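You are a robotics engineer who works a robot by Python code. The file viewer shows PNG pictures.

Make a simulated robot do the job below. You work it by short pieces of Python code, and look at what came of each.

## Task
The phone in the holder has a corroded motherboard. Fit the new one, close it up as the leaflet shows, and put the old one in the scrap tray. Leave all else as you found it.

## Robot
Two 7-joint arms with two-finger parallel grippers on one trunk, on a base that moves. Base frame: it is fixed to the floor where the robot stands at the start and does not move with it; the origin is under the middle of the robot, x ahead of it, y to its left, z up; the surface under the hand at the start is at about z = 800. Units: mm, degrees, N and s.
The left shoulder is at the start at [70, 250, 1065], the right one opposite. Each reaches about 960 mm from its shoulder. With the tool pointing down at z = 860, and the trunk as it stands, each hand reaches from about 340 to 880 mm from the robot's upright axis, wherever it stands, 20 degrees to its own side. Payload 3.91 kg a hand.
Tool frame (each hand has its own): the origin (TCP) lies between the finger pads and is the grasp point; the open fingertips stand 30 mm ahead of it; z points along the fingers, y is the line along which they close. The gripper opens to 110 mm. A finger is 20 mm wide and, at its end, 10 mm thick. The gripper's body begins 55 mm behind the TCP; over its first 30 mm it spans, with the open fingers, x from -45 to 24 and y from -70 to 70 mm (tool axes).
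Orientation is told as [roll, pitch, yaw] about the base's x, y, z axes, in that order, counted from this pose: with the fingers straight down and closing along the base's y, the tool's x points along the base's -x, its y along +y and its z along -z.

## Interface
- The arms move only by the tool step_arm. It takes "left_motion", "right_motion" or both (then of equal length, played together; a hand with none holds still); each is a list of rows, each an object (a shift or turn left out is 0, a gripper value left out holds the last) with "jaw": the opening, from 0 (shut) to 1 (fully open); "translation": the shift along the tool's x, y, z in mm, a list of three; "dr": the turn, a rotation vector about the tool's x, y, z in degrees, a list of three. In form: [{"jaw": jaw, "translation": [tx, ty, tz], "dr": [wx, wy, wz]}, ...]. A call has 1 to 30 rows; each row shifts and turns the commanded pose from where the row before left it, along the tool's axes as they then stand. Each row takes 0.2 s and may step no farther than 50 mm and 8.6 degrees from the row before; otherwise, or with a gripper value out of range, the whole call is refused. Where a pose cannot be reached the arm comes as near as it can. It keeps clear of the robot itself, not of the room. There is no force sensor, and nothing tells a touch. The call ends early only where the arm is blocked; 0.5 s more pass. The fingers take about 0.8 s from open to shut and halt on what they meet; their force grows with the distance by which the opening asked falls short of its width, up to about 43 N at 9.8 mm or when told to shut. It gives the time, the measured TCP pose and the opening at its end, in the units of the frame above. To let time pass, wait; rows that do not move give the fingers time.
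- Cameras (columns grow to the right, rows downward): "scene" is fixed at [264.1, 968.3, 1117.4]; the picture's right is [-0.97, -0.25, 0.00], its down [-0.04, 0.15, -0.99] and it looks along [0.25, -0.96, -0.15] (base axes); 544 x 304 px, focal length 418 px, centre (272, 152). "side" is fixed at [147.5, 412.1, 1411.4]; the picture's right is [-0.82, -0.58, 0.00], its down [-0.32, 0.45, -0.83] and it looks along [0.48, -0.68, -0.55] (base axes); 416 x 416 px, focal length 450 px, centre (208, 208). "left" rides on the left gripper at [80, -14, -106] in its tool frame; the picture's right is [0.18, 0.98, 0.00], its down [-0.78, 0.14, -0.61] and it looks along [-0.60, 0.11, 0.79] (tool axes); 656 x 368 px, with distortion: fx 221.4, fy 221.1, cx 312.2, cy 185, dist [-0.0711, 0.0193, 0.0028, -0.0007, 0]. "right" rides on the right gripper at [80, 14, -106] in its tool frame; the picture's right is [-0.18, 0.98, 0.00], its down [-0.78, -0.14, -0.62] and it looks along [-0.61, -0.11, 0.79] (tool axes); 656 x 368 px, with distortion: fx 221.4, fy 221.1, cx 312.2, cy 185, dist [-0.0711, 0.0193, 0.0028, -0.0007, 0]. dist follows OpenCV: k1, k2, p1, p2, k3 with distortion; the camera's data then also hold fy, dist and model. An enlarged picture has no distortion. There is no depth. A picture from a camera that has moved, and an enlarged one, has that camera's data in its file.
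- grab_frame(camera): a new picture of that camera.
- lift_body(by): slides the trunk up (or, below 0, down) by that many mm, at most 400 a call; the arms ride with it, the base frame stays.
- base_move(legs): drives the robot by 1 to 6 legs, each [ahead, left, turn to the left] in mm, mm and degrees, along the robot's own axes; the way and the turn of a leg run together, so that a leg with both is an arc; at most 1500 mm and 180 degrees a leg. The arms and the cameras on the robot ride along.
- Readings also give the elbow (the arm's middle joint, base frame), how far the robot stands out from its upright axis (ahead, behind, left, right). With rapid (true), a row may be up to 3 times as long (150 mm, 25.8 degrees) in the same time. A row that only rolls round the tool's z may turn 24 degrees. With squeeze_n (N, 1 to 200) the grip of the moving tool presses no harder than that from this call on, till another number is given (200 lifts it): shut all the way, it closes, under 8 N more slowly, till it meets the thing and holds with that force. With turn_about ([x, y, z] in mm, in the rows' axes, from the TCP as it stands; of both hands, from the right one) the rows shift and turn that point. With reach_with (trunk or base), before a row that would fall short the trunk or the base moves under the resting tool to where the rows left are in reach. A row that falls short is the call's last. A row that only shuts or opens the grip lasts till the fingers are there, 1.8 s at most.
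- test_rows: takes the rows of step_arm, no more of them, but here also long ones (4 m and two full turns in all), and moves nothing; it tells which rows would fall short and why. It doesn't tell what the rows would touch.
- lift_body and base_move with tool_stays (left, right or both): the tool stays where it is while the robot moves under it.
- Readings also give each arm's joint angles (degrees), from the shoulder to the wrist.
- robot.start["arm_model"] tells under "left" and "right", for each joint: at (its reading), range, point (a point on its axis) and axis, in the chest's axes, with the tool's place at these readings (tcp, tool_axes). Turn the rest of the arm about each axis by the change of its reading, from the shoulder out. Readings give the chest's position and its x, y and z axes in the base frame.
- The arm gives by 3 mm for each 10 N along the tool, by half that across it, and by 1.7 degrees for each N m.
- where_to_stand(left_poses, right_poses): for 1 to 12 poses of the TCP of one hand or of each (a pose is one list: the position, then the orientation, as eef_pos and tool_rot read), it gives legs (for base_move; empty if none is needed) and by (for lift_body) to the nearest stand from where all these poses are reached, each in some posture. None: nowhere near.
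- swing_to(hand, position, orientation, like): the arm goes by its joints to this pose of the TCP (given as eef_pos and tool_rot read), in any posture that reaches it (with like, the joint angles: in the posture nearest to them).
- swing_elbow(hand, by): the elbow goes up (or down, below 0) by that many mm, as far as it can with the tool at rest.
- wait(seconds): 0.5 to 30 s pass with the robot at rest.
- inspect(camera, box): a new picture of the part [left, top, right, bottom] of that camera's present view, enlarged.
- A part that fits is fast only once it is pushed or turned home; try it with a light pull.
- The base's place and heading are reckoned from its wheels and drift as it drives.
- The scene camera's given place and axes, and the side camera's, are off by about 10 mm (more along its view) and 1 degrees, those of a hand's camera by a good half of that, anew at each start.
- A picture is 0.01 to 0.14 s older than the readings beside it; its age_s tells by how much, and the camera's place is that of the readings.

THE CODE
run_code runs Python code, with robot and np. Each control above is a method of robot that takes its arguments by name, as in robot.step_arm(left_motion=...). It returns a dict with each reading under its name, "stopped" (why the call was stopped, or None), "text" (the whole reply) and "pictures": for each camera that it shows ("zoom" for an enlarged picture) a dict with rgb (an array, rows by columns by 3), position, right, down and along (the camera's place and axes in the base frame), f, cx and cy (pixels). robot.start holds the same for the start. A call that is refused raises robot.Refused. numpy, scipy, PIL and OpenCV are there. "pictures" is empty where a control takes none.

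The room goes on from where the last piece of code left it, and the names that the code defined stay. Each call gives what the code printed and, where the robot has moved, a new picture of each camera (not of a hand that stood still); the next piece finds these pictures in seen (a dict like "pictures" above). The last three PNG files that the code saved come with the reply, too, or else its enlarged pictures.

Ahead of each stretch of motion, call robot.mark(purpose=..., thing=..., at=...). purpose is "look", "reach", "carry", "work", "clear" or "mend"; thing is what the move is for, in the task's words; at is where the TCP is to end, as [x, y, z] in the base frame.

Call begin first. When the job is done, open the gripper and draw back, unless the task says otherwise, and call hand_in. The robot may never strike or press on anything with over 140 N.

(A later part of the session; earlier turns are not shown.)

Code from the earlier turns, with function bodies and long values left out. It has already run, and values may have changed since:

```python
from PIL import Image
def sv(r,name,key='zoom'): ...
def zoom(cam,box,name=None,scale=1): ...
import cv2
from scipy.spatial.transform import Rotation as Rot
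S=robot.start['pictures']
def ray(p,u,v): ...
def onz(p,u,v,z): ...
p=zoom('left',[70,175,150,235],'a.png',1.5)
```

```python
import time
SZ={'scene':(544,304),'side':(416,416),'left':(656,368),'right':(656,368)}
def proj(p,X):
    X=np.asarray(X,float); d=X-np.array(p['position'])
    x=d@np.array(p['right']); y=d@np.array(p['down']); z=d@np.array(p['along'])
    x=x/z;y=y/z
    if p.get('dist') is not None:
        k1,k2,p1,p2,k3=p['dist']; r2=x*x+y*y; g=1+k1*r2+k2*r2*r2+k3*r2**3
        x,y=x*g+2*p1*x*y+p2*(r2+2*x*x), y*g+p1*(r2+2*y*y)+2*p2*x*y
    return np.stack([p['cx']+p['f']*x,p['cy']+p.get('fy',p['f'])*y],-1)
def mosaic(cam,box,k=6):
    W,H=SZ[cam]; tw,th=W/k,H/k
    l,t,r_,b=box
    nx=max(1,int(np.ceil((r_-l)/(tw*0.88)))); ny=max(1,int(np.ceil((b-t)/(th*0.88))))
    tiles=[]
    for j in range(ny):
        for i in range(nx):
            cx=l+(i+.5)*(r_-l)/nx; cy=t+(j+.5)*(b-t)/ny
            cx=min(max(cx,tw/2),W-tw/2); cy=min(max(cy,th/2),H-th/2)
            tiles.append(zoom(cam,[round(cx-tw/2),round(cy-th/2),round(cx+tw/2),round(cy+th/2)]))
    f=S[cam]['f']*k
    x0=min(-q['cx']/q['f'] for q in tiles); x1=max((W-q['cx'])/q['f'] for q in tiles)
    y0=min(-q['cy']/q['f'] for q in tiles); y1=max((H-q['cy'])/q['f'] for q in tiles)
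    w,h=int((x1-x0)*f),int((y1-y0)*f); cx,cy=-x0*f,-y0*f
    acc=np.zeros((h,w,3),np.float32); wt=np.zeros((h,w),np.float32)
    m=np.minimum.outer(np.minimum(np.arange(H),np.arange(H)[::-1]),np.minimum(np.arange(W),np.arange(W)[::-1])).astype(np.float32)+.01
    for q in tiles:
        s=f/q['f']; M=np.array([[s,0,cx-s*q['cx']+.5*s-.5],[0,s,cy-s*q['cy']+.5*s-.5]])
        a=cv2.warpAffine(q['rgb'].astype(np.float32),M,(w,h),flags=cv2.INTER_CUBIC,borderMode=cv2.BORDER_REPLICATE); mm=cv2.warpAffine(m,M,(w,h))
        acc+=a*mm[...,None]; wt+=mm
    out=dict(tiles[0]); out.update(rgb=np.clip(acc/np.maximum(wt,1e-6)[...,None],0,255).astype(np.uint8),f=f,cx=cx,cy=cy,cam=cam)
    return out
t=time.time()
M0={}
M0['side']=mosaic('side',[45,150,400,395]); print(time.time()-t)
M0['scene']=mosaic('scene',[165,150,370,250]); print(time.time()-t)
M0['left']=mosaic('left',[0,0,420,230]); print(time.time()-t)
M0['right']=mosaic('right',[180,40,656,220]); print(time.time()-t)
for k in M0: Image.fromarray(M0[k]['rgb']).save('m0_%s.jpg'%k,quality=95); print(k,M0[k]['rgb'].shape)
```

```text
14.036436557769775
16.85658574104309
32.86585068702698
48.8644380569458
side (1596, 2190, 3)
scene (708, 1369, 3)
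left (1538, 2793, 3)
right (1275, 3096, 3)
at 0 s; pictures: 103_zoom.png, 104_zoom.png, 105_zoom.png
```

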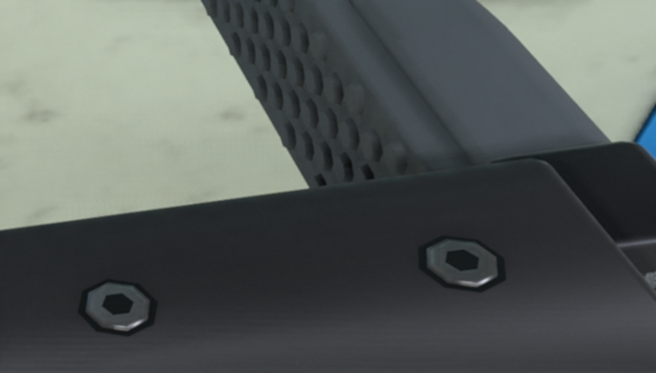

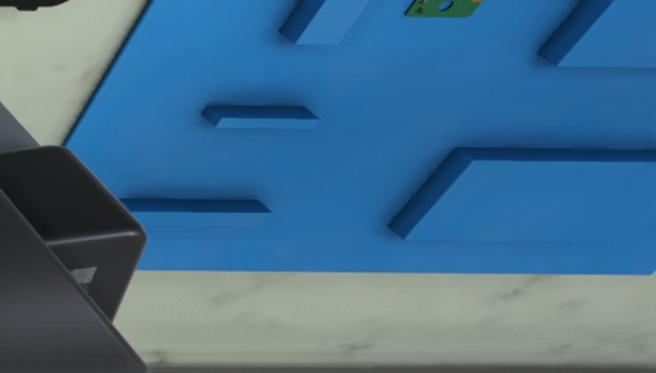

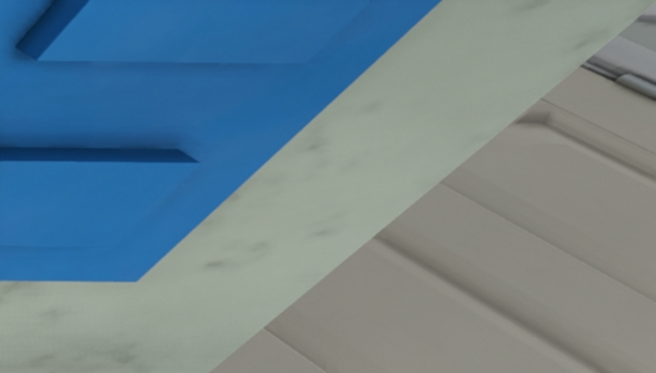

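View /workdir/runs/start0/m0_side.jpg

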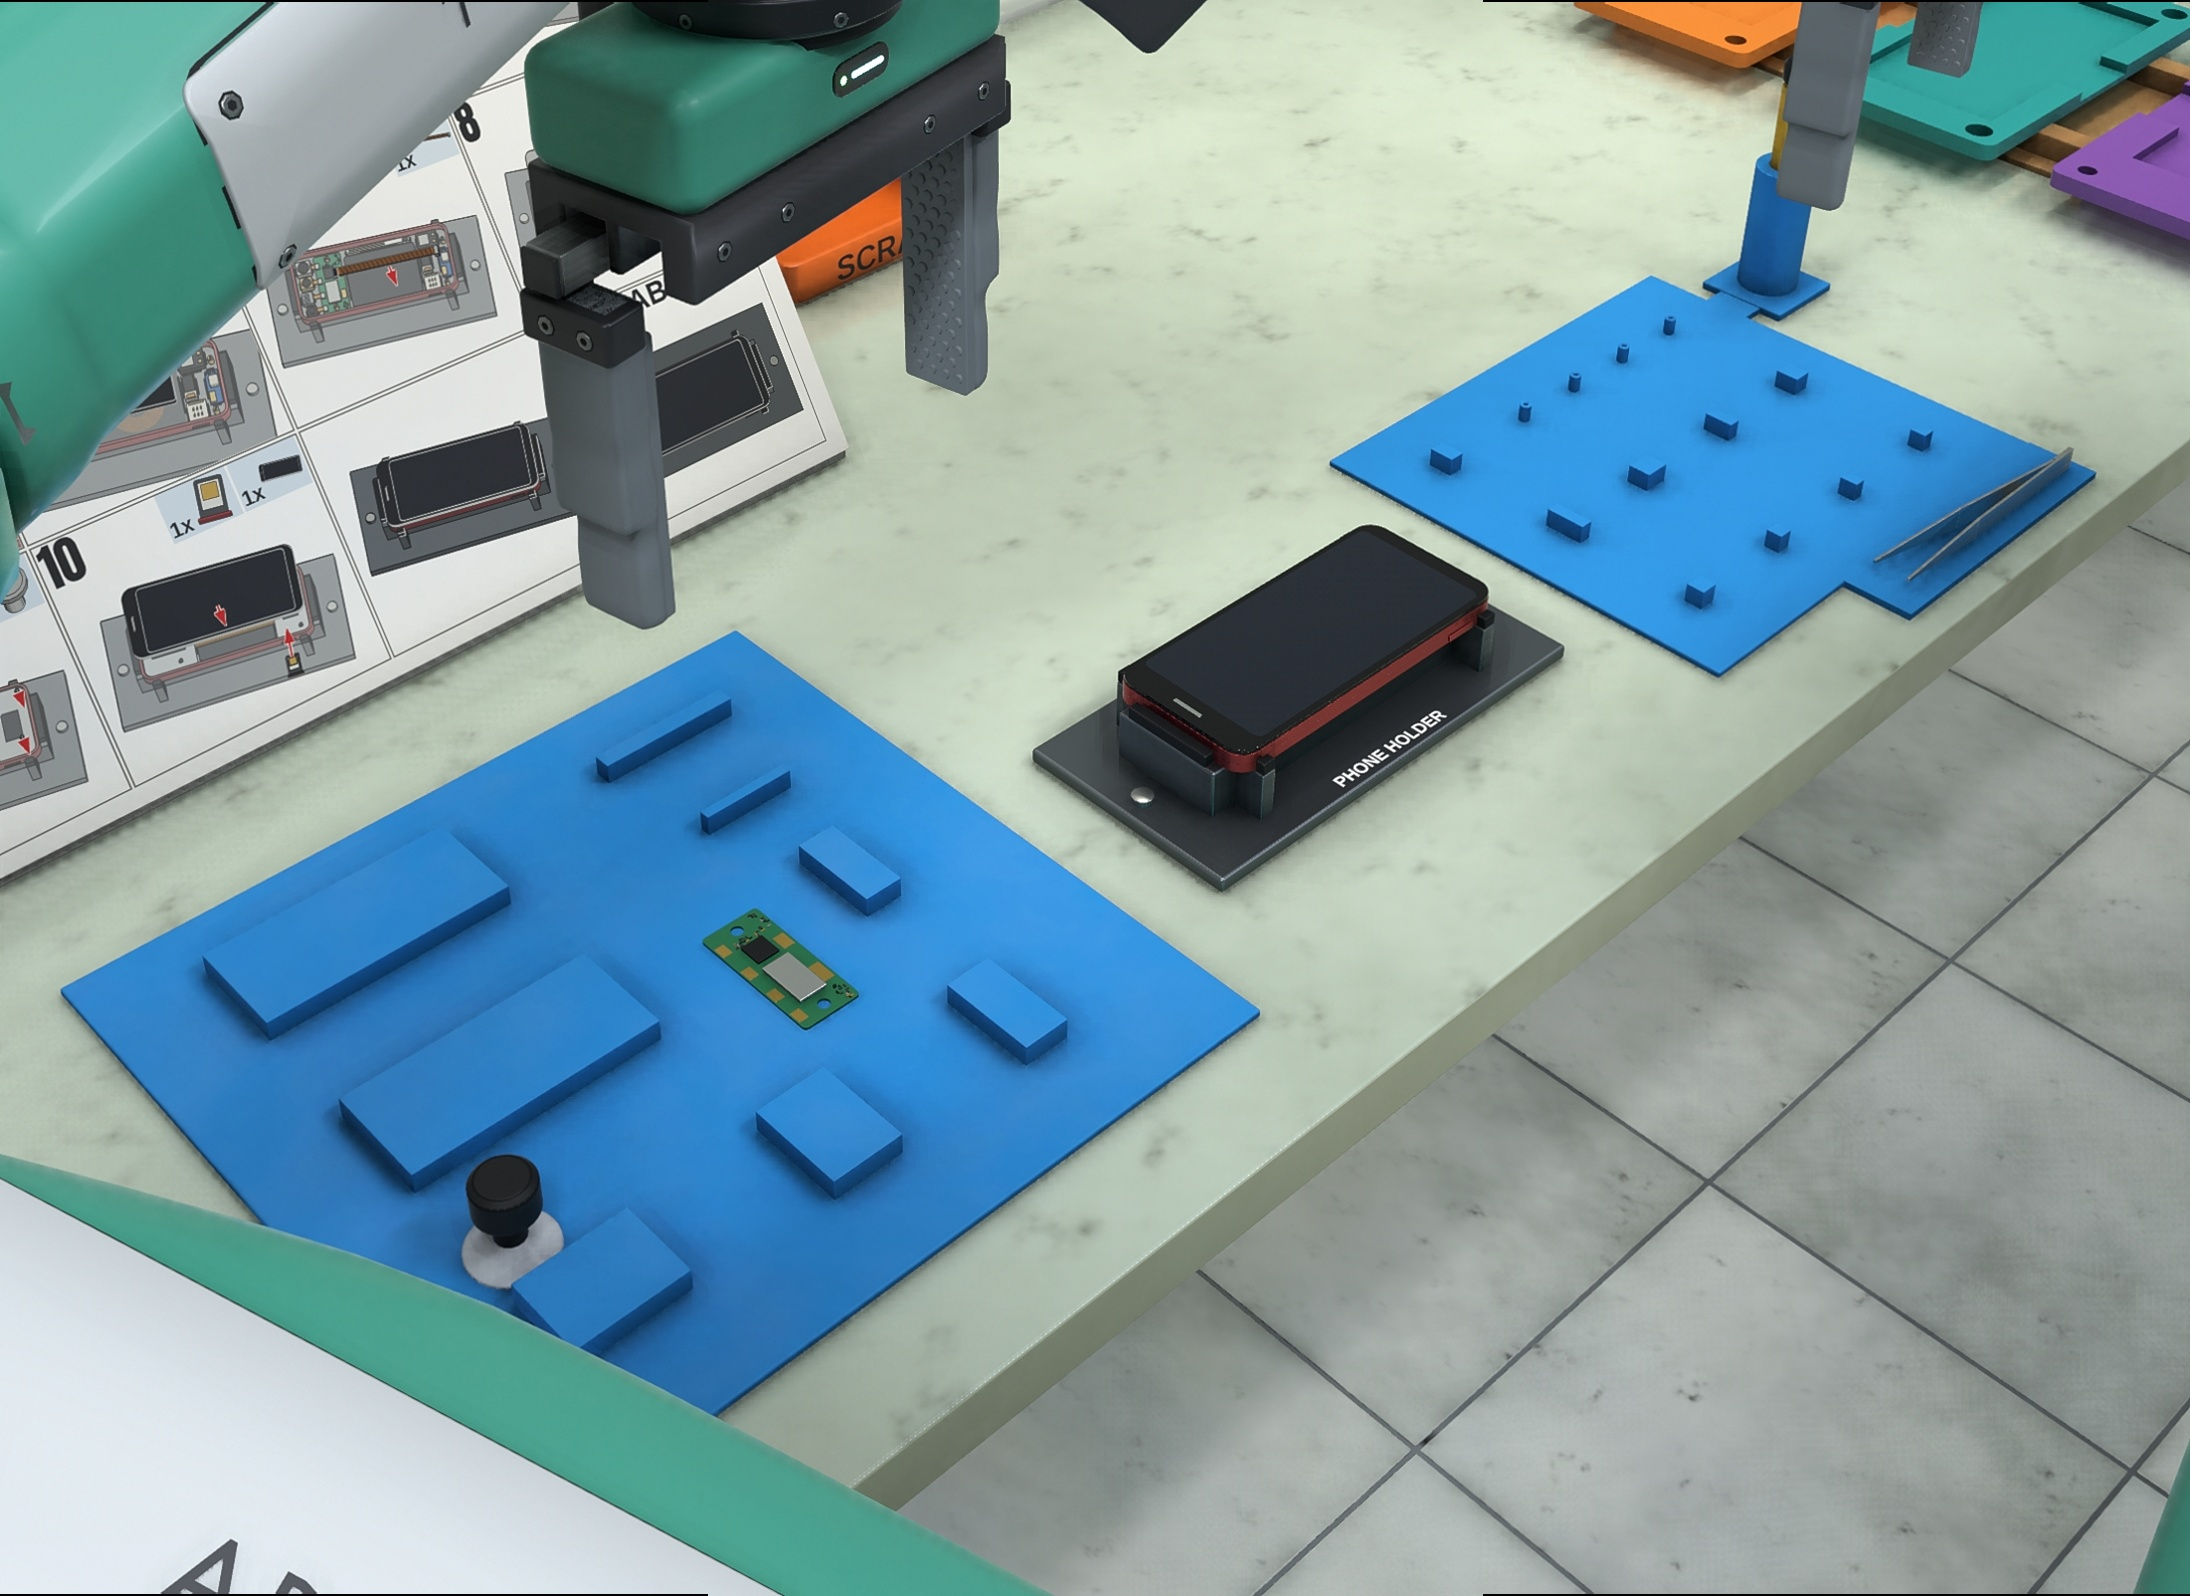

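View /workdir/runs/start0/m0_left.jpg

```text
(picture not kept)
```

View /workdir/runs/start0/m0_right.jpg

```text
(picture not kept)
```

View /workdir/runs/start0/m0_scene.jpg

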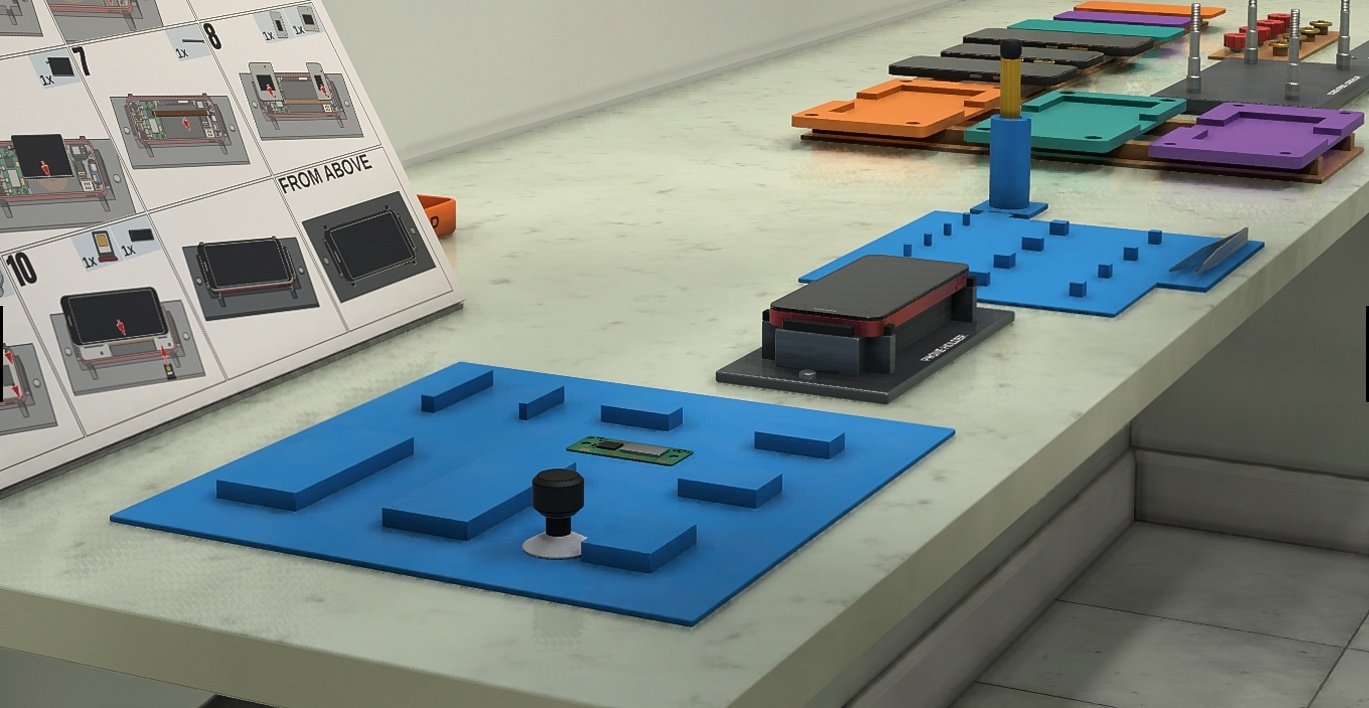

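```python
from scipy.optimize import least_squares
import pickle
CORR={c:np.zeros(6) for c in SZ}
def camR(p):
    R=np.stack([p['right'],p['down'],p['along']],1).astype(float); U,_,Vt=np.linalg.svd(R); return U@Vt
def fix(p,cam=None,corr=None,extra=None):
    cam=cam or p['cam']; c=CORR[cam] if corr is None else corr
    R=camR(p); R2=R@Rot.from_rotvec(np.radians(c[3:])).as_matrix(); pos=np.array(p['position'])+R@c[:3]
    q=dict(p); q.update(position=pos,right=R2[:,0],down=R2[:,1],along=R2[:,2],cam=cam); return q
def toolR(rot):
    return Rot.from_euler('xyz',rot,degrees=True).as_matrix()@np.diag([-1.,1,-1])
obs={'side':(1,dict(A=(737,631),B=(1260,1012),C=(61,991),E=(1330,463),F=(1651,276),G=(1720,671),H=(1845,582),I=(1911,613),J=(2096,473),hfl=(1033,752),hnl=(1222,882),hnr=(1564,648),bf=(737,931),bn=(824,1003))),
'left':(2793/2576,dict(B=(1417,115),D=(2351,561),C=(1963,1190),E=(421,492),hnl=(1259,272),hfl=(1229,613),bn=(1690,645),bf=(1649,773))),
'right':(3096/2576,dict(J=(225,150),I=(749,160),H=(748,280),G=(1036,286),E=(950,820),B=(1896,302),C=(2111,974),hnr=(1113,455),hnl=(1704,464),hfr=(1056,710),bn=(2006,611),bf=(1918,721))),
'scene':(1,dict(A=(460,362),B=(955,429),D=(692,623),C=(110,517),E=(799,278),F=(935,211),G=(1115,314),J=(1265,242),I=(1200,288),H=(1158,285),hfl=(716,373),hnl=(888,391),hnr=(1014,310),bf=(587,443),bn=(675,456)))}
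names=sorted({n for c in obs for n in obs[c][1]}); cams=list(SZ)
X0={}
for n in names:
    for c in ['left','right','side']:
        if n in obs[c][1]: X0[n]=onz(M0[c],*(np.array(obs[c][1][n])*obs[c][0]),802); break
def res(x):
    out=[]; P={n:np.array([x[27+2*i],x[28+2*i],x[24 if len(n)==1 else 25 if n[0]=='h' else 26]]) for i,n in enumerate(names)}
    for i,c in enumerate(cams):
        q=fix(M0[c],c,x[6*i:6*i+6]); s,o=obs[c]
        for n in o: out+=list(proj(q,P[n])-np.array(o[n])*s)
        k=1 if c in('scene','side') else .55
        out+=list(x[6*i:6*i+3]/(6*k))+list(x[6*i+3:6*i+6]/(.6*k))
    return np.array(out)
x0=np.r_[np.zeros(24),802,806,803,np.concatenate([X0[n][:2] for n in names])]
sol=least_squares(res,x0,loss='soft_l1'); x=sol.x
print(np.abs(sol.fun).round(1).max(),np.sqrt(np.mean(sol.fun**2)))
for i,c in enumerate(cams): CORR[c]=x[6*i:6*i+6]; print(c,CORR[c].round(2))
print(x[24:27])
P0={n:x[27+2*i:29+2*i] for i,n in enumerate(names)}
for n in names: print(n,P0[n].round(1))
for a,b in [('B','A'),('D','C'),('B','D'),('G','E'),('F','E'),('J','I'),('hnl','hfl'),('hnr','hnl'),('bn','bf')]:
    d=P0[b]-P0[a]; print(a,b,np.linalg.norm(d).round(1),np.degrees(np.arctan2(d[1],d[0])).round(2))
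```

```text
5.9 0.9135499818360946
scene [-1.88 -0.14 -1.14  0.39  0.12 -0.13]
side [ 2.58  7.48  4.78  0.29 -0.75 -0.03]
left [ 0.64 -0.71  1.98 -0.04  0.32 -0.01]
right [-0.67  2.46 -5.88  0.14 -0.02  0.37]
[793.55404619 795.90982784 795.12783214]
A [ 688.2 -165.7]
B [ 433.1 -114.2]
C [741.1  94.8]
D [485.9 146.4]
E [ 566.  -386.7]
F [ 523.3 -596. ]
G [ 385.  -350.4]
H [ 368.8 -428.1]
I [ 341.3 -422.7]
J [ 314.5 -554.5]
bf [585.3 -46.2]
bn [543.1 -37.6]
hfl [ 558.4 -170.6]
hfr [ 522.8 -347.2]
hnl [ 471.4 -153.4]
hnr [ 435.7 -329.1]
B A 260.2 -11.41
D C 260.3 -11.45
B D 265.9 78.55
G E 184.6 -11.33
F E 213.6 78.47
J I 134.5 78.48
hnl hfl 88.8 -11.21
hnr hnl 179.3 78.52
bn bf 43.1 -11.58
at 0 s; pictures: none, as the robot has not moved
```

```python
def tri(lst,verbose=False):
    A=np.zeros((3,3));b=np.zeros(3);rs=[]
    for p,u,v in lst:
        o,d=ray(fix(p),u,v); Pm=np.eye(3)-np.outer(d,d); A+=Pm;b+=Pm@o; rs.append((o,Pm))
    X=np.linalg.solve(A,b)
    if verbose: print(X.round(2),[round(float(np.linalg.norm(Pm@(X-o))),2) for o,Pm in rs])
    return X
sl,sr=2793/2576,3096/2576
tri([(M0['side'],504,1180),(M0['scene'],558,477),(M0['left'],2089*sl,789*sl)],1)
tri([(M0['side'],513,1249),(M0['scene'],557,544),(M0['left'],2076*sl,755*sl)],1)
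tri([(M0['side'],1187,708),(M0['scene'],812,310),(M0['left'],1073*sl,432*sl),(M0['right'],1599*sr,642*sr)],1)
tri([(M0['scene'],1011,42),(M0['right'],148*sr,926*sr)],1)
G0={}
G0['left']=mosaic('left',[150,120,480,290]); G0['right']=mosaic('right',[150,120,480,290])
G0['scene']=mosaic('scene',[250,60,360,140])
G0['side']=mosaic('side',[320,95,400,180])
for k in G0: Image.fromarray(G0[k]['rgb']).save('g0_%s.jpg'%k,quality=95); print(k,G0[k]['rgb'].shape)
def crop(p,box,name,s=1,marks=None,grid=0):
    l,t,r_,b=[int(a) for a in box]; im=np.array(Image.fromarray(p['rgb']).crop((l,t,r_,b)).resize((int((r_-l)*s),int((b-t)*s)),Image.BICUBIC))
    if marks is not None:
        for m in marks: cv2.drawMarker(im,(int((m[0]-l)*s),int((m[1]-t)*s)),(255,0,255),cv2.MARKER_CROSS,9,1)
    if name: Image.fromarray(im).save(name)
    return im
crop(G0['scene'],[0,0,*G0['scene']['rgb'].shape[1::-1]],'a.png')
crop(G0['side'],[0,0,*G0['side']['rgb'].shape[1::-1]],'b.png')
crop(G0['left'],[0,0,*G0['left']['rgb'].shape[1::-1]],'c.png',.5)
```

```text
[555.19  84.89 822.26] [0.2, 0.52, 0.38]
[555.37  85.47 795.28] [0.63, 0.88, 0.3]
[ 511.35 -190.28  824.91] [1.68, 4.49, 1.76, 1.58]
[ 478.19 -616.48  901.05] [1.23, 1.23]
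left (1192, 2246, 3)
right (1192, 2246, 3)
scene (545, 875, 3)
side (672, 660, 3)
at 0 s; pictures: a.png, b.png, c.png
```

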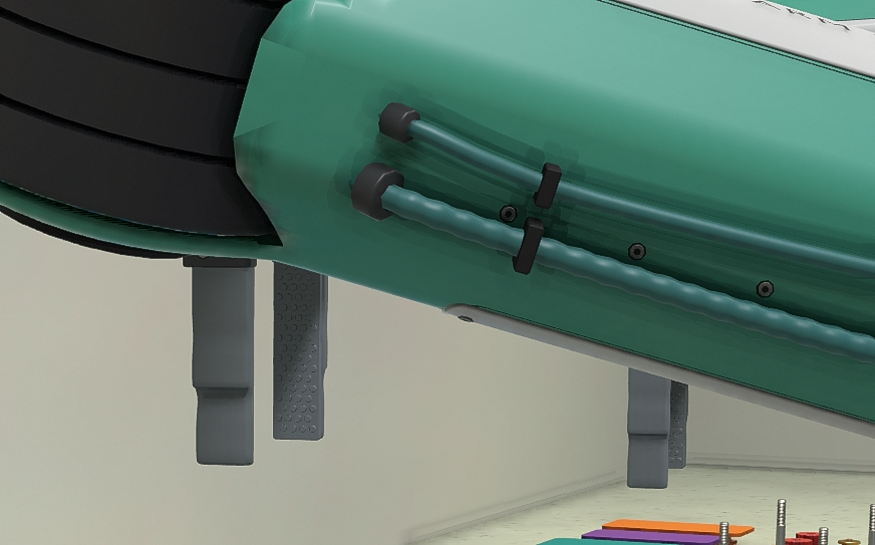

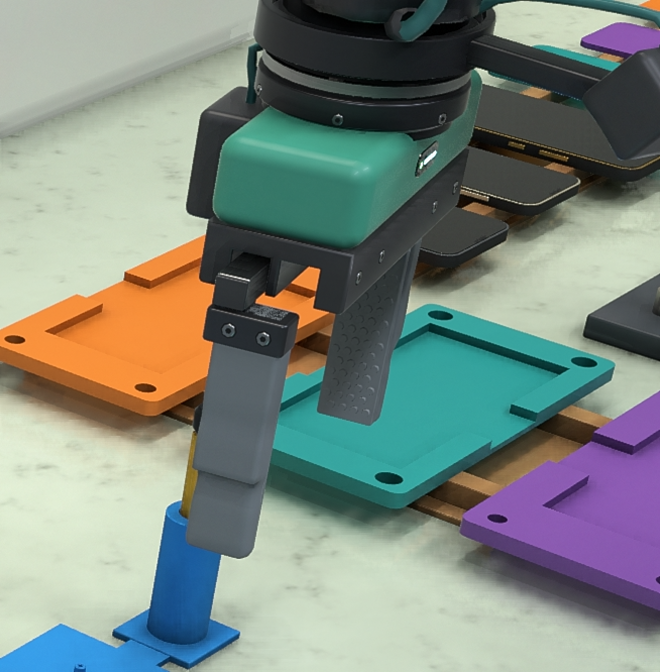

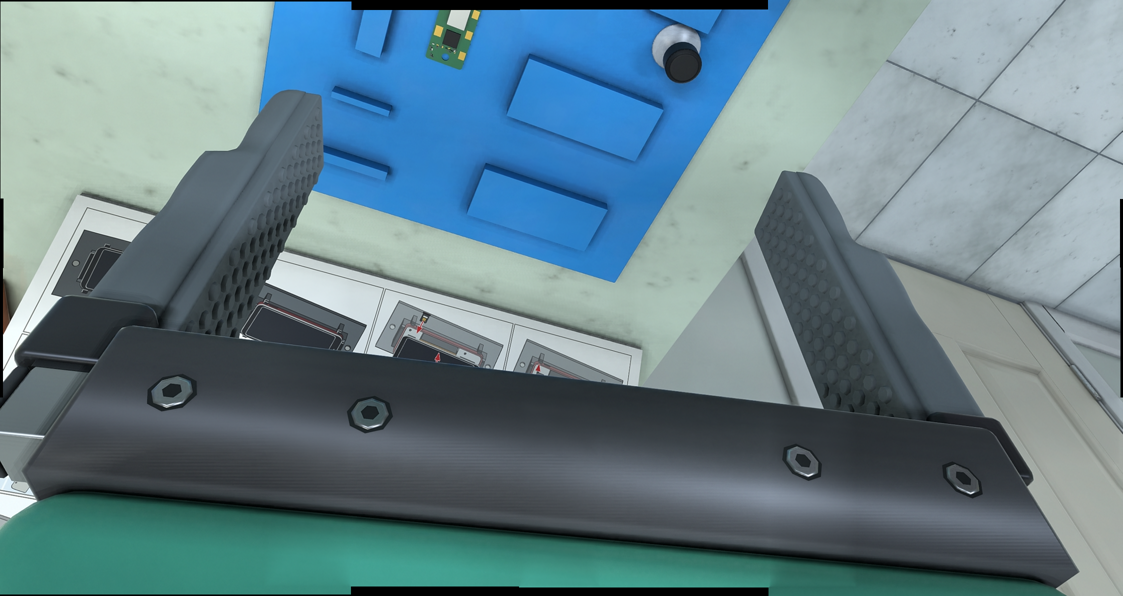

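```python
crop(G0['right'],[0,0,*G0['right']['rgb'].shape[1::-1]],'c.png',.5)
crop(M0['side'],[500,0,1060,650],'a.png',1.5)
```

```text
at 0 s; pictures: c.png, a.png
```

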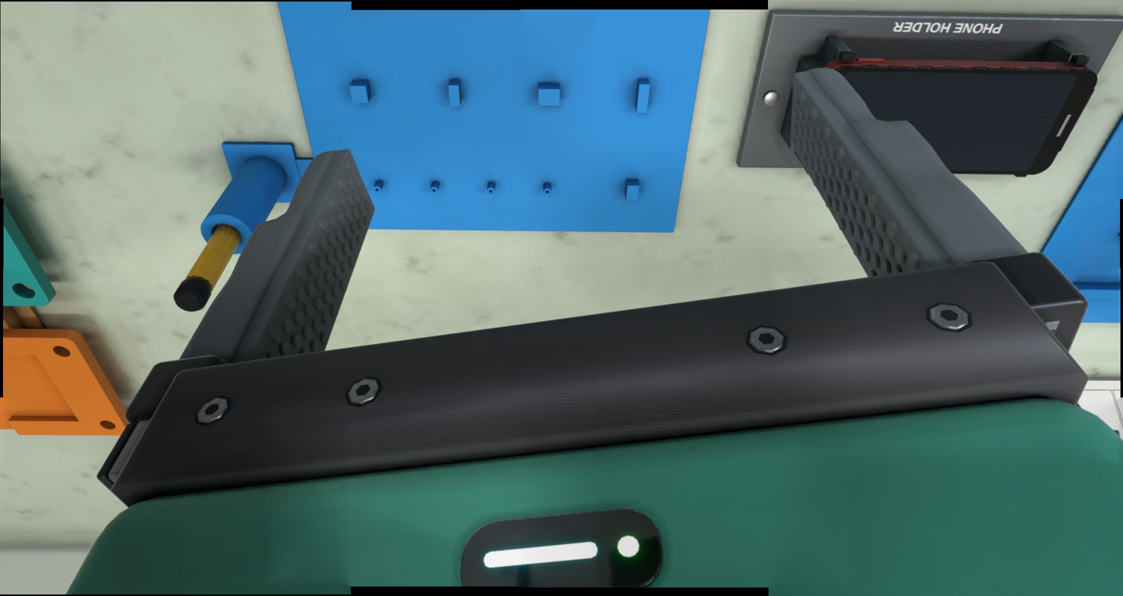

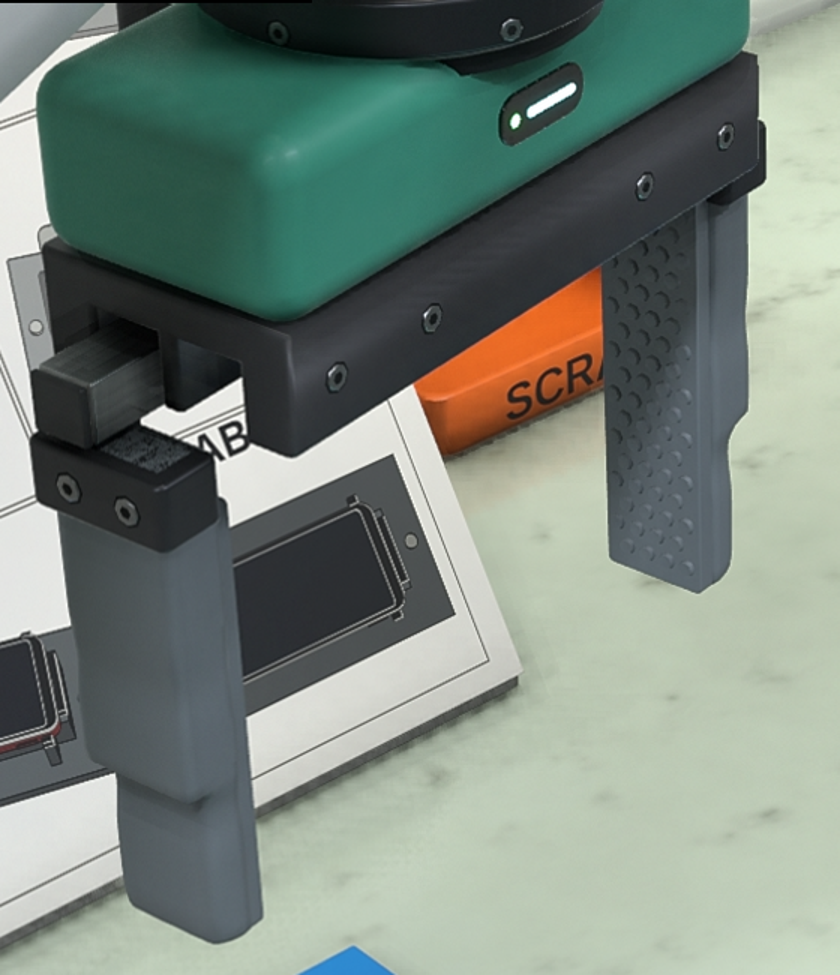

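```python
TH=-11.45
LOG=[]
ST={k:v for k,v in robot.start.items() if k!='pictures'}
CMD={h:[np.array(ST[h+'_eef_pos'],float),toolR(ST[h+'_tool_rot'])] for h in('left','right')}
JAW={'left':1.,'right':1.}
def upd(r,quiet=False):
    ST.update({k:v for k,v in r.items() if k!='pictures'})
    LOG.append(dict(st=dict(ST),cmd={h:[CMD[h][0].copy(),CMD[h][1].copy()] for h in CMD},cams={c:{a:b for a,b in p.items() if a!='rgb'} for c,p in r.get('pictures',{}).items()}))
    if r.get('stopped'): print('STOPPED',r['stopped'])
def meas(h): return np.array(ST[h+'_eef_pos'],float),toolR(ST[h+'_tool_rot'])
def rep(h):
    p,R=meas(h); e=p-CMD[h][0]; w=np.degrees(Rot.from_matrix(R@CMD[h][1].T).as_rotvec())
    print(h,'t',ST['time_s'],'pos',p,'rot',ST[h+'_tool_rot'],'w',ST[h+'_width'],'err',e.round(1),w.round(2),'q',ST[h+'_joint angles'])
def path(h,wps,v=200,w=40,acc=500,jaw=None,n=None,about=None,blend=True,start=None):
    """wps: list of (pos,R); corners are rounded; returns poses, one per row"""
    s0=start or CMD[h]
    ab=np.zeros(3) if about is None else np.array(about,float)
    Ps=[s0[0]+s0[1]@ab]; Rs=[s0[1]]
    for p,R in wps:
        R=Rs[-1] if R is None else R
        Ps.append(np.array(p,float)+R@ab); Rs.append(R)
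    L=[max(np.linalg.norm(Ps[i+1]-Ps[i]),np.degrees(Rot.from_matrix(Rs[i+1]@Rs[i].T).magnitude())*v/w,1e-6) for i in range(len(Ps)-1)]
    cum=np.r_[0,np.cumsum(L)]; D=cum[-1]
    vv=min(v,np.sqrt(D*acc)); T=D/vv+vv/acc
    N=n or max(1,int(np.ceil(T/.2))); out=[]
    for k in range(1,N+1):
        t=T*k/N; ta=vv/acc
        s=.5*acc*t*t if t<ta else (D-.5*acc*(T-t)**2 if t>T-ta else .5*acc*ta*ta+vv*(t-ta))
        if k==N: s=D
        i=min(np.searchsorted(cum,s,'right')-1,len(L)-1); a=min(1,(s-cum[i])/L[i])
        R=Rot.from_rotvec(Rot.from_matrix(Rs[i+1]@Rs[i].T).as_rotvec()*a).as_matrix()@Rs[i]
        out.append((Ps[i]+(Ps[i+1]-Ps[i])*a-R@ab,R))
    return out
def rows_of(h,poses,jaw=None,start=None):
    p0,R0=start or CMD[h]; rows=[]
    for k,(p,R) in enumerate(poses):
        row={'translation':[float(a) for a in R0.T@(p-p0)],'dr':[float(a) for a in np.degrees(Rot.from_matrix(R0.T@R).as_rotvec())]}
        j=jaw[k] if isinstance(jaw,(list,tuple)) else jaw
        if j is not None: row['jaw']=float(np.clip(j/110.,0,1))
        rows.append(row); p0,R0=p,R
    return rows
def play(L=None,Rr=None,jl=None,jr=None,quiet=False,**kw):
    tr={h:x for h,x in(('left',L),('right',Rr)) if x}; js={'left':jl,'right':jr}
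    N=max(len(x) for x in tr.values())
    rows={}
    for h in tr:
        tr[h]=list(tr[h])+[tr[h][-1]]*(N-len(tr[h]))
        j=js[h]
        if isinstance(j,(list,tuple)): j=list(j)+[j[-1]]*(N-len(j))
        rows[h]=rows_of(h,tr[h],j)
    for k in range(0,N,30):
        r=robot.step_arm(**{h+'_motion':rows[h][k:k+30] for h in tr},**kw)
        for h in tr: CMD[h]=list(tr[h][min(k+30,N)-1])
        upd(r)
        if r.get('stopped'): print(r['text']); break
    if not quiet:
        for h in tr: rep(h)
    return r
def go(h,wps,jaw=None,kw={},quiet=False,**k):
    P=path(h,wps,**k)
    return play(P,jl=jaw,quiet=quiet,**kw) if h=='left' else play(Rr=P,jr=jaw,quiet=quiet,**kw)
def Rz(a): return Rot.from_euler('z',a,degrees=True).as_matrix()
RB=toolR([0,0,TH])
ST0=dict(ST)
robot.mark(purpose='reach',thing='suction cup',at=[555,85,930])
r=go('left',[([555,85,930],RB)],jaw=50)
print(r['text']); print(list(r['pictures']))
```

```text
left t 2.4 pos [552.3  86.8 927.7] rot [0.1, 0.1, -11.3] w 50.3 err [-2.7  1.8 -2.3] [0.12 0.08 0.15] q [96.4, 30.4, -89.7, 103.4, -83.9, 92.2, -118.3]
time_s: 2.4
left_eef_pos: [552.3, 86.8, 927.7]
left_tool_rot: [0.1, 0.1, -11.3]
left_width: 50.3
left_joint angles: [96.4, 30.4, -89.7, 103.4, -83.9, 92.2, -118.3]
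left_elbow: [421.8, 435.6, 1106.5]
right_eef_pos: [383.5, -432.7, 1015.2]
right_tool_rot: [0.2, 0.2, 0.1]
right_width: 109.9
right_joint angles: [10.7, 113.9, 0.3, 125.9, -64.1, 85.4, -147.4]
right_elbow: [60.8, -615.0, 1226.7]
left joints allow a turn about the tool's z of: [50.0, -290.0]
trunk travel left (down, up): [-500.0, 440.0]
robot x, y, heading: [2.0, 2.5, 0.0]
stands out: [601.0, 290.0, 499.0, 703.0]
chest position: [4.6, -1.6, 1063.9]
chest axes: [[1.0, 0.0, -0.003], [0.0, 1.0, 0.0011], [0.003, -0.0011, 1.0]]
[]
at 2 s; pictures: scene, left, side
```

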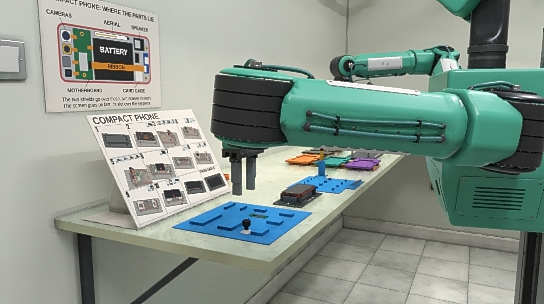

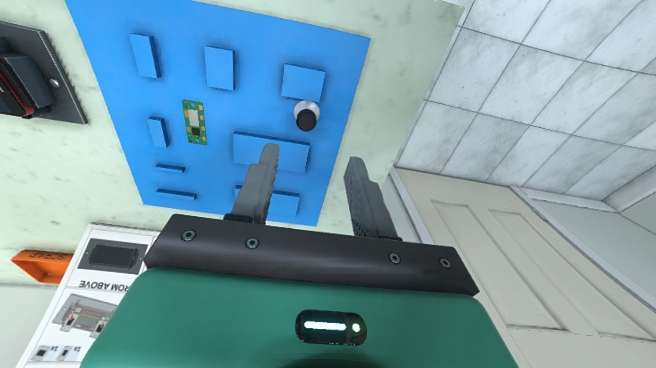

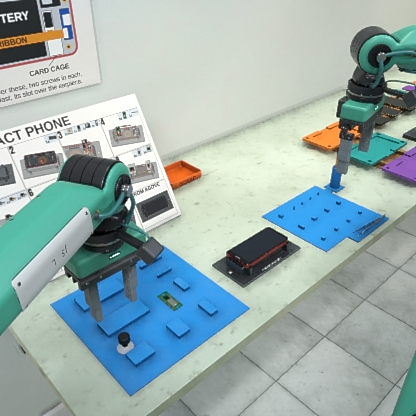

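```python
def camtool(p,h,st=None):
    st=st or ST; R=toolR(st[h+'_tool_rot']); return (R.T@(np.array(p['position'])-st[h+'_eef_pos'])).round(2), Rot.from_matrix(R.T@camR(p)).as_rotvec(degrees=True).round(2)
print(camtool(S['left'],'left',ST0),camtool(seen['left'],'left'))
rr=robot.grab_frame(camera='right'); print([k for k in rr],rr['text'])
print(camtool(S['right'],'right',ST0),camtool(rr['pictures']['right'],'right'))
print(S['right']['position'],rr['pictures']['right']['position'])
ST1=dict(ST)
M1={'left':mosaic('left',[30,0,400,230]),'side':mosaic('side',[70,230,170,400]),'scene':mosaic('scene',[200,150,285,240])}
crop(M1['left'],[0,0,*M1['left']['rgb'].shape[1::-1]],'a.png',.5)
crop(M1['side'],[0,0,*M1['side']['rgb'].shape[1::-1]],'b.png',1)
crop(M1['scene'],[0,0,*M1['scene']['rgb'].shape[1::-1]],'c.png',1.5)
```

```text
(array([  80.32,  -13.18, -105.02]), array([-31.44, -26.38,  76.64])) (array([  79.28,  -13.79, -105.59]), array([-31.62, -26.44,  76.64]))
['stopped', 'text', 'taken', 'pictures'] taken
(array([  78.46,   14.48, -103.8 ]), array([-27.79, -33.07,  96.08])) (array([  78.34,   14.7 , -103.88]), array([-27.68, -33.08,  96.17]))
[ 305.4 -418.2 1119.5] [ 305.5 -418.5 1119.4]
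at 2 s; pictures: a.png, b.png, c.png
```

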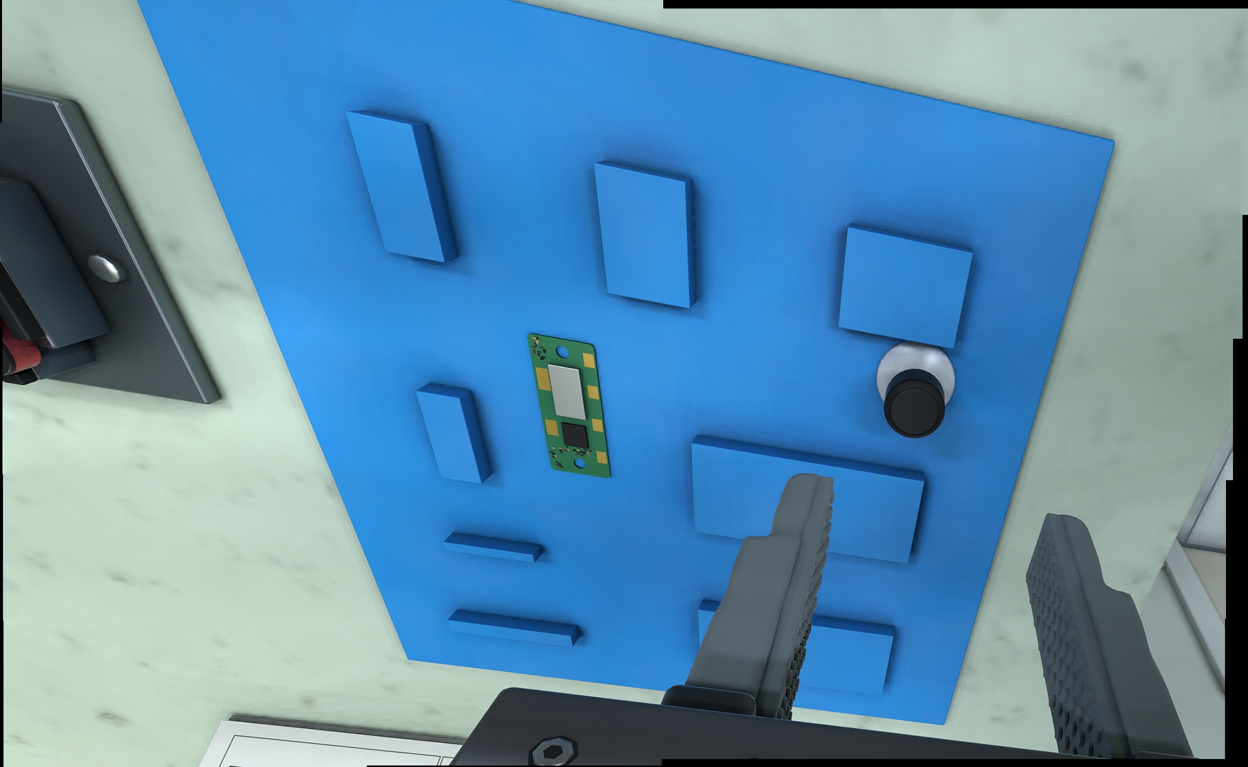

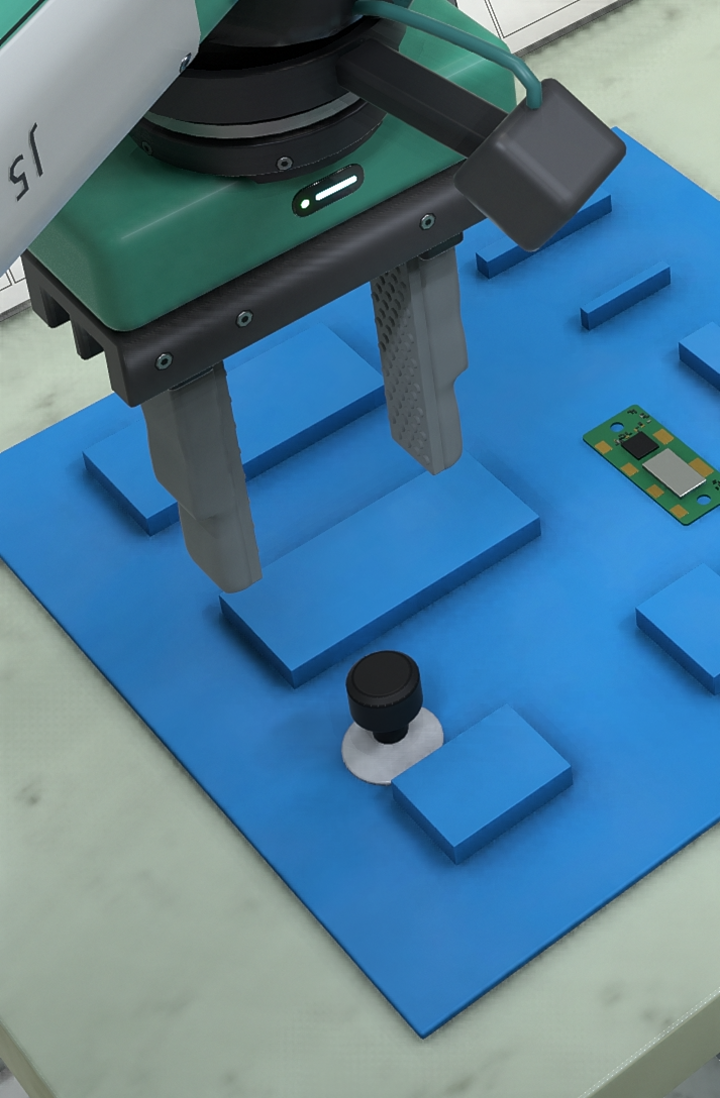

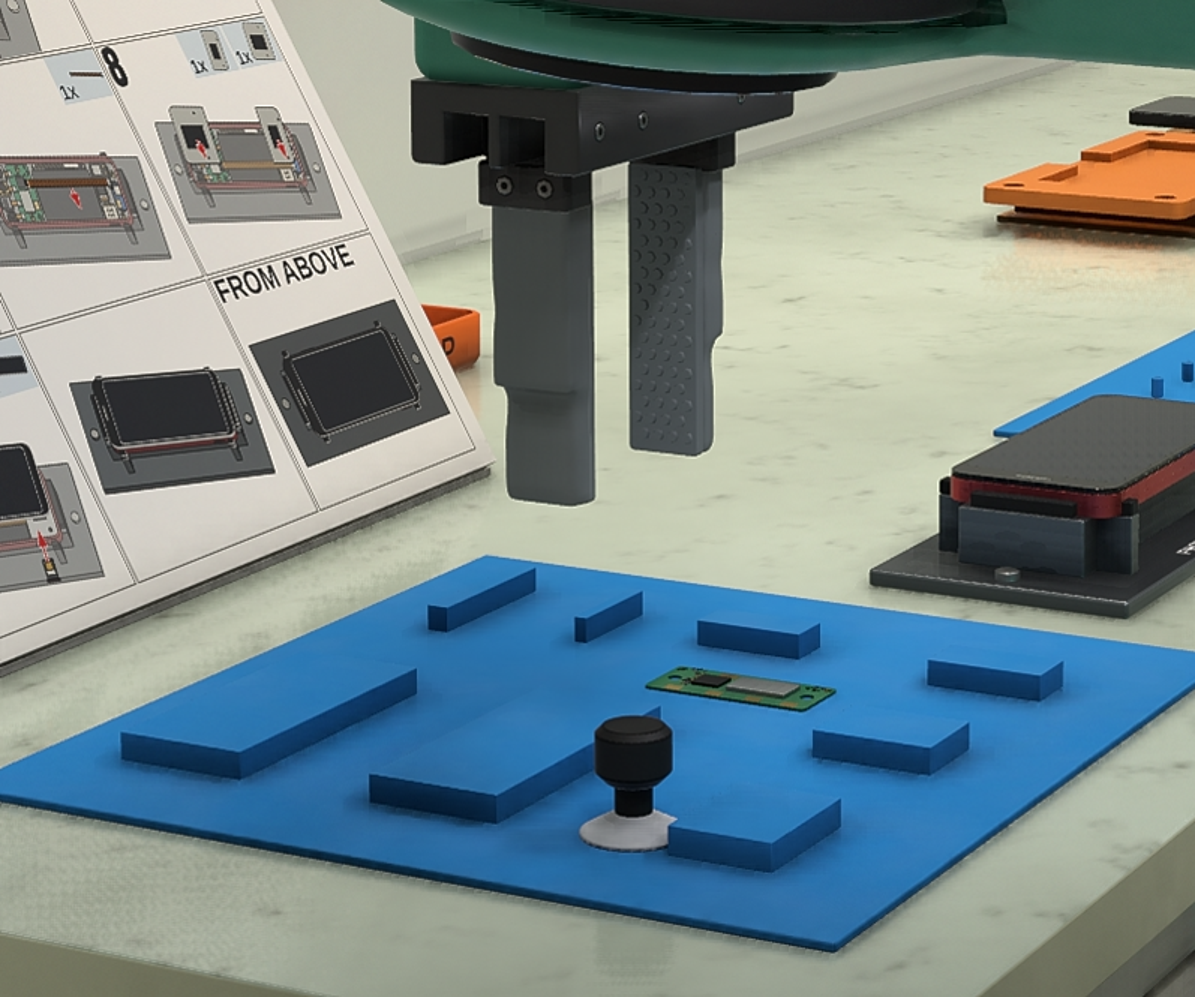

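```python
def T4(p,R):
    T=np.eye(4);T[:3,:3]=R;T[:3,3]=p;return T
def dT(c): return T4(c[:3],Rot.from_rotvec(np.radians(c[3:])).as_matrix())
def app(T,X): return np.asarray(X,float)@T[:3,:3].T+T[:3,3]
def camT(p): return T4(p['position'],camR(p))
def toolT(st,h): return T4(st[h+'_eef_pos'],toolR(st[h+'_tool_rot']))
inv=np.linalg.inv
def withT(p,T):
    q=dict(p); q.update(position=T[:3,3].copy(),right=T[:3,0].copy(),down=T[:3,1].copy(),along=T[:3,2].copy()); return q
MN={'left':T4([80,-14,-106],Rot.from_rotvec([-31.53,-26.41,76.64],degrees=True).as_matrix()),
    'right':T4([80,14,-106],Rot.from_rotvec([-27.73,-33.07,96.12],degrees=True).as_matrix())}
# states: (hand, reading, camera reading)
states={'L0':('left',toolT(ST0,'left'),camT(S['left'])),'R0':('right',toolT(ST0,'right'),camT(S['right'])),'L1':('left',toolT(ST1,'left'),camT(M1['left']))}
PO=[] # (picture, cam, state, kind, name, uv)
def addw(p,stt,s,d):
    for n,uv in d.items(): PO.append((p,stt,None,n,np.array(uv,float)*s))
def addg(p,stt,gs,s,d):
    for n,uv in d.items(): PO.append((p,stt,gs,n,np.array(uv,float)*s))
for c,stt in [('side',None),('scene',None),('left','L0'),('right','R0')]: addw(M0[c],stt,*obs[c])
addw(M1['left'],'L1',2,dict(D=(1115,141),C=(945,724),A=(408,659),bn=(562,352),bf=(579.5,463),hfl=(208,402)))
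addw(M1['side'],None,1,dict(D=(423,1033),A=(617,127)))
addg(G0['left'],'L0','L0',2,dict(s1=(171.5,391),s2=(370,413),s3=(802,461),s4=(962,479)))
addg(G0['right'],'R0','R0',2,dict(s1=(212,409),s2=(363,390),s3=(767,339),s4=(950,316)))
addg(M0['side'],None,'L0',1,dict(s4=(724.5,251.3),s3=(788.3,212),s2=(930,124),s1=(984,90.3),fa=(906,373),fb=(966,396)))
addg(G0['side'],None,'R0',1,dict(s4=(359,277),s3=(382,257),s2=(435,207),s1=(457,188),fa=(317,413),fb=(372,425)))
addg(M1['side'],None,'L1',1,dict(s4=(163.5,361),s3=(244,319),s2=(428,221)))
addg(M1['scene'],None,'L1',1/1.5,dict(s4=(599.5,131),s3=(644,120),s2=(742,96)))
addg(G0['scene'],None,'L0',1,dict(fa=(274,438),fb=(319,441)))
addg(G0['left'],'L0','L0',2,dict(fb=(321,95),fa=(323,169),fd=(783,171),fc=(755,233)))
addg(G0['right'],'R0','R0',2,dict(fb=(349,150),fa=(374,210),fd=(793,73),fc=(790,148)))
class Par:
    def __init__(s): s.d={}
    def add(s,n,v): s.d.setdefault(n,np.atleast_1d(np.array(v,float)))
    def vec(s,keys): return np.concatenate([s.d[k] for k in keys])
    def un(s,keys,x):
        d=dict(s.d);i=0
        for k in keys: n=len(s.d[k]); d[k]=x[i:i+n]; i+=n
        return d
PR=Par()
for c in SZ: PR.add(c,np.zeros(6))
for k in states: PR.add(k,np.zeros(6))
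PR.add('gs',[24.5,50,28,-65]); PR.add('z',[794,797,795]); PR.add('fin',[10,30])
for n in names: PR.add('p'+n,P0[n])
def gpt(d,n):
    x,y1,y2,z=d['gs']; a,b=d['fin']
    return np.array({'s1':(x,-y1,z),'s2':(x,-y2,z),'s3':(x,y2,z),'s4':(x,y1,z),'fa':(-a,-55,b),'fb':(a,-55,b),'fc':(-a,55,b),'fd':(a,55,b)}[n])
def stT(d,k): return states[k][1]@dT(d[k])
def viewT(d,p,stt):
    c=p['cam']
    return camT(p)@dT(d[c]) if stt is None else stT(d,stt)@MN[c]@dT(d[c])
def priors(d):
    out=[]
    for c in SZ:
        k=1 if c in('scene','side') else .55
        out+=list(d[c][:3]/(6*k))+list(d[c][3:]/(.6*k))
    for k in states:
        out+=list(d[k][:3]/1.)+list(d[k][3:]/.1)
        h=states[k][0]; E=inv(states[k][2])@stT(d,k)@MN[h]
        out+=list(E[:3,3]/1.)+list(Rot.from_matrix(E[:3,:3]).as_rotvec(degrees=True)/.1)
    out+=[(d['fin'][1]-30)/.3,(d['fin'][0]-10)/1]
    return out
def pres(d,sel=None):
    out=[]; cache={}
    for p,stt,gs,n,uv in PO:
        if sel=='g' and not gs: continue
        key=(id(p),stt)
        if key not in cache: cache[key]=withT(p,viewT(d,p,stt))
        X=app(stT(d,gs),gpt(d,n)) if gs else np.r_[d['p'+n],d['z'][0 if len(n)==1 else 1 if n[0]=='h' else 2]]
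        out+=list((proj(cache[key],X)-uv)/(4 if (n[0]=='f' and stt) else 1.5 if n[0] in 'fh' else 1))
    return out
keys=list(PR.d)
sol=least_squares(lambda x:(lambda d:np.array(pres(d)+priors(d)))(PR.un(keys,x)),PR.vec(keys),loss='soft_l1')
PR.d=PR.un(keys,sol.x)
for k in keys: print(k,PR.d[k].round(2))
e=np.array(pres(PR.d)).reshape(-1,2)
for o,a in zip(PO,e):
    if np.abs(a).max()>1.5: print(o[0]['cam'],o[1:4],a.round(1))
```

```text
scene [ 5.89 -5.76  5.24  0.45  0.03 -0.14]
side [ 7.59  3.92  4.95  0.41 -0.69 -0.13]
left [-1.5  -3.35 -5.9  -0.23  0.23 -0.17]
right [ -4.62   4.24 -12.05   0.17   0.02   0.24]
L0 [ 0.24  0.46  1.02  0.03  0.05 -0.01]
R0 [-0.89  0.7   1.33 -0.04 -0.04 -0.02]
L1 [-0.44 -0.12 -0.41 -0.06 -0.04  0.03]
gs [ 23.27  45.88  25.17 -63.24]
z [800.83 803.33 802.36]
fin [ 9.83 30.04]
pA [ 682.36 -169.23]
pB [ 428.42 -118.01]
pC [734.45  90.34]
pD [480.55 140.9 ]
pE [ 561.28 -389.76]
pF [ 519.16 -599.64]
pG [ 380.79 -353.88]
pH [ 364.85 -431.45]
pI [ 337.37 -426.16]
pJ [ 310.78 -557.86]
pbf [579.84 -50.13]
pbn [537.86 -41.62]
phfl [ 553.18 -174.48]
phfr [ 518.16 -350.49]
phnl [ 466.58 -157.05]
phnr [ 431.31 -332.57]
side (None, None, 'B') [ 0.4 -1.9]
side (None, None, 'G') [-0.2  1.7]
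side (None, None, 'I') [0.3 2. ]
scene (None, None, 'D') [ 0.2 -1.9]
scene (None, None, 'I') [6.1 0.3]
scene (None, None, 'H') [-1.1 -1.8]
scene (None, None, 'hnl') [-0.3  2.6]
scene (None, None, 'hnr') [0.4 1.5]
right ('R0', None, 'C') [-0.2 -1.7]
scene (None, 'L0', 'fb') [ 0.3 -1.8]
left ('L0', 'L0', 'fc') [-1.7 -0.3]
right ('R0', 'R0', 'fc') [-0.6 -1.7]
at 2 s; pictures: none, as the robot has not moved
```

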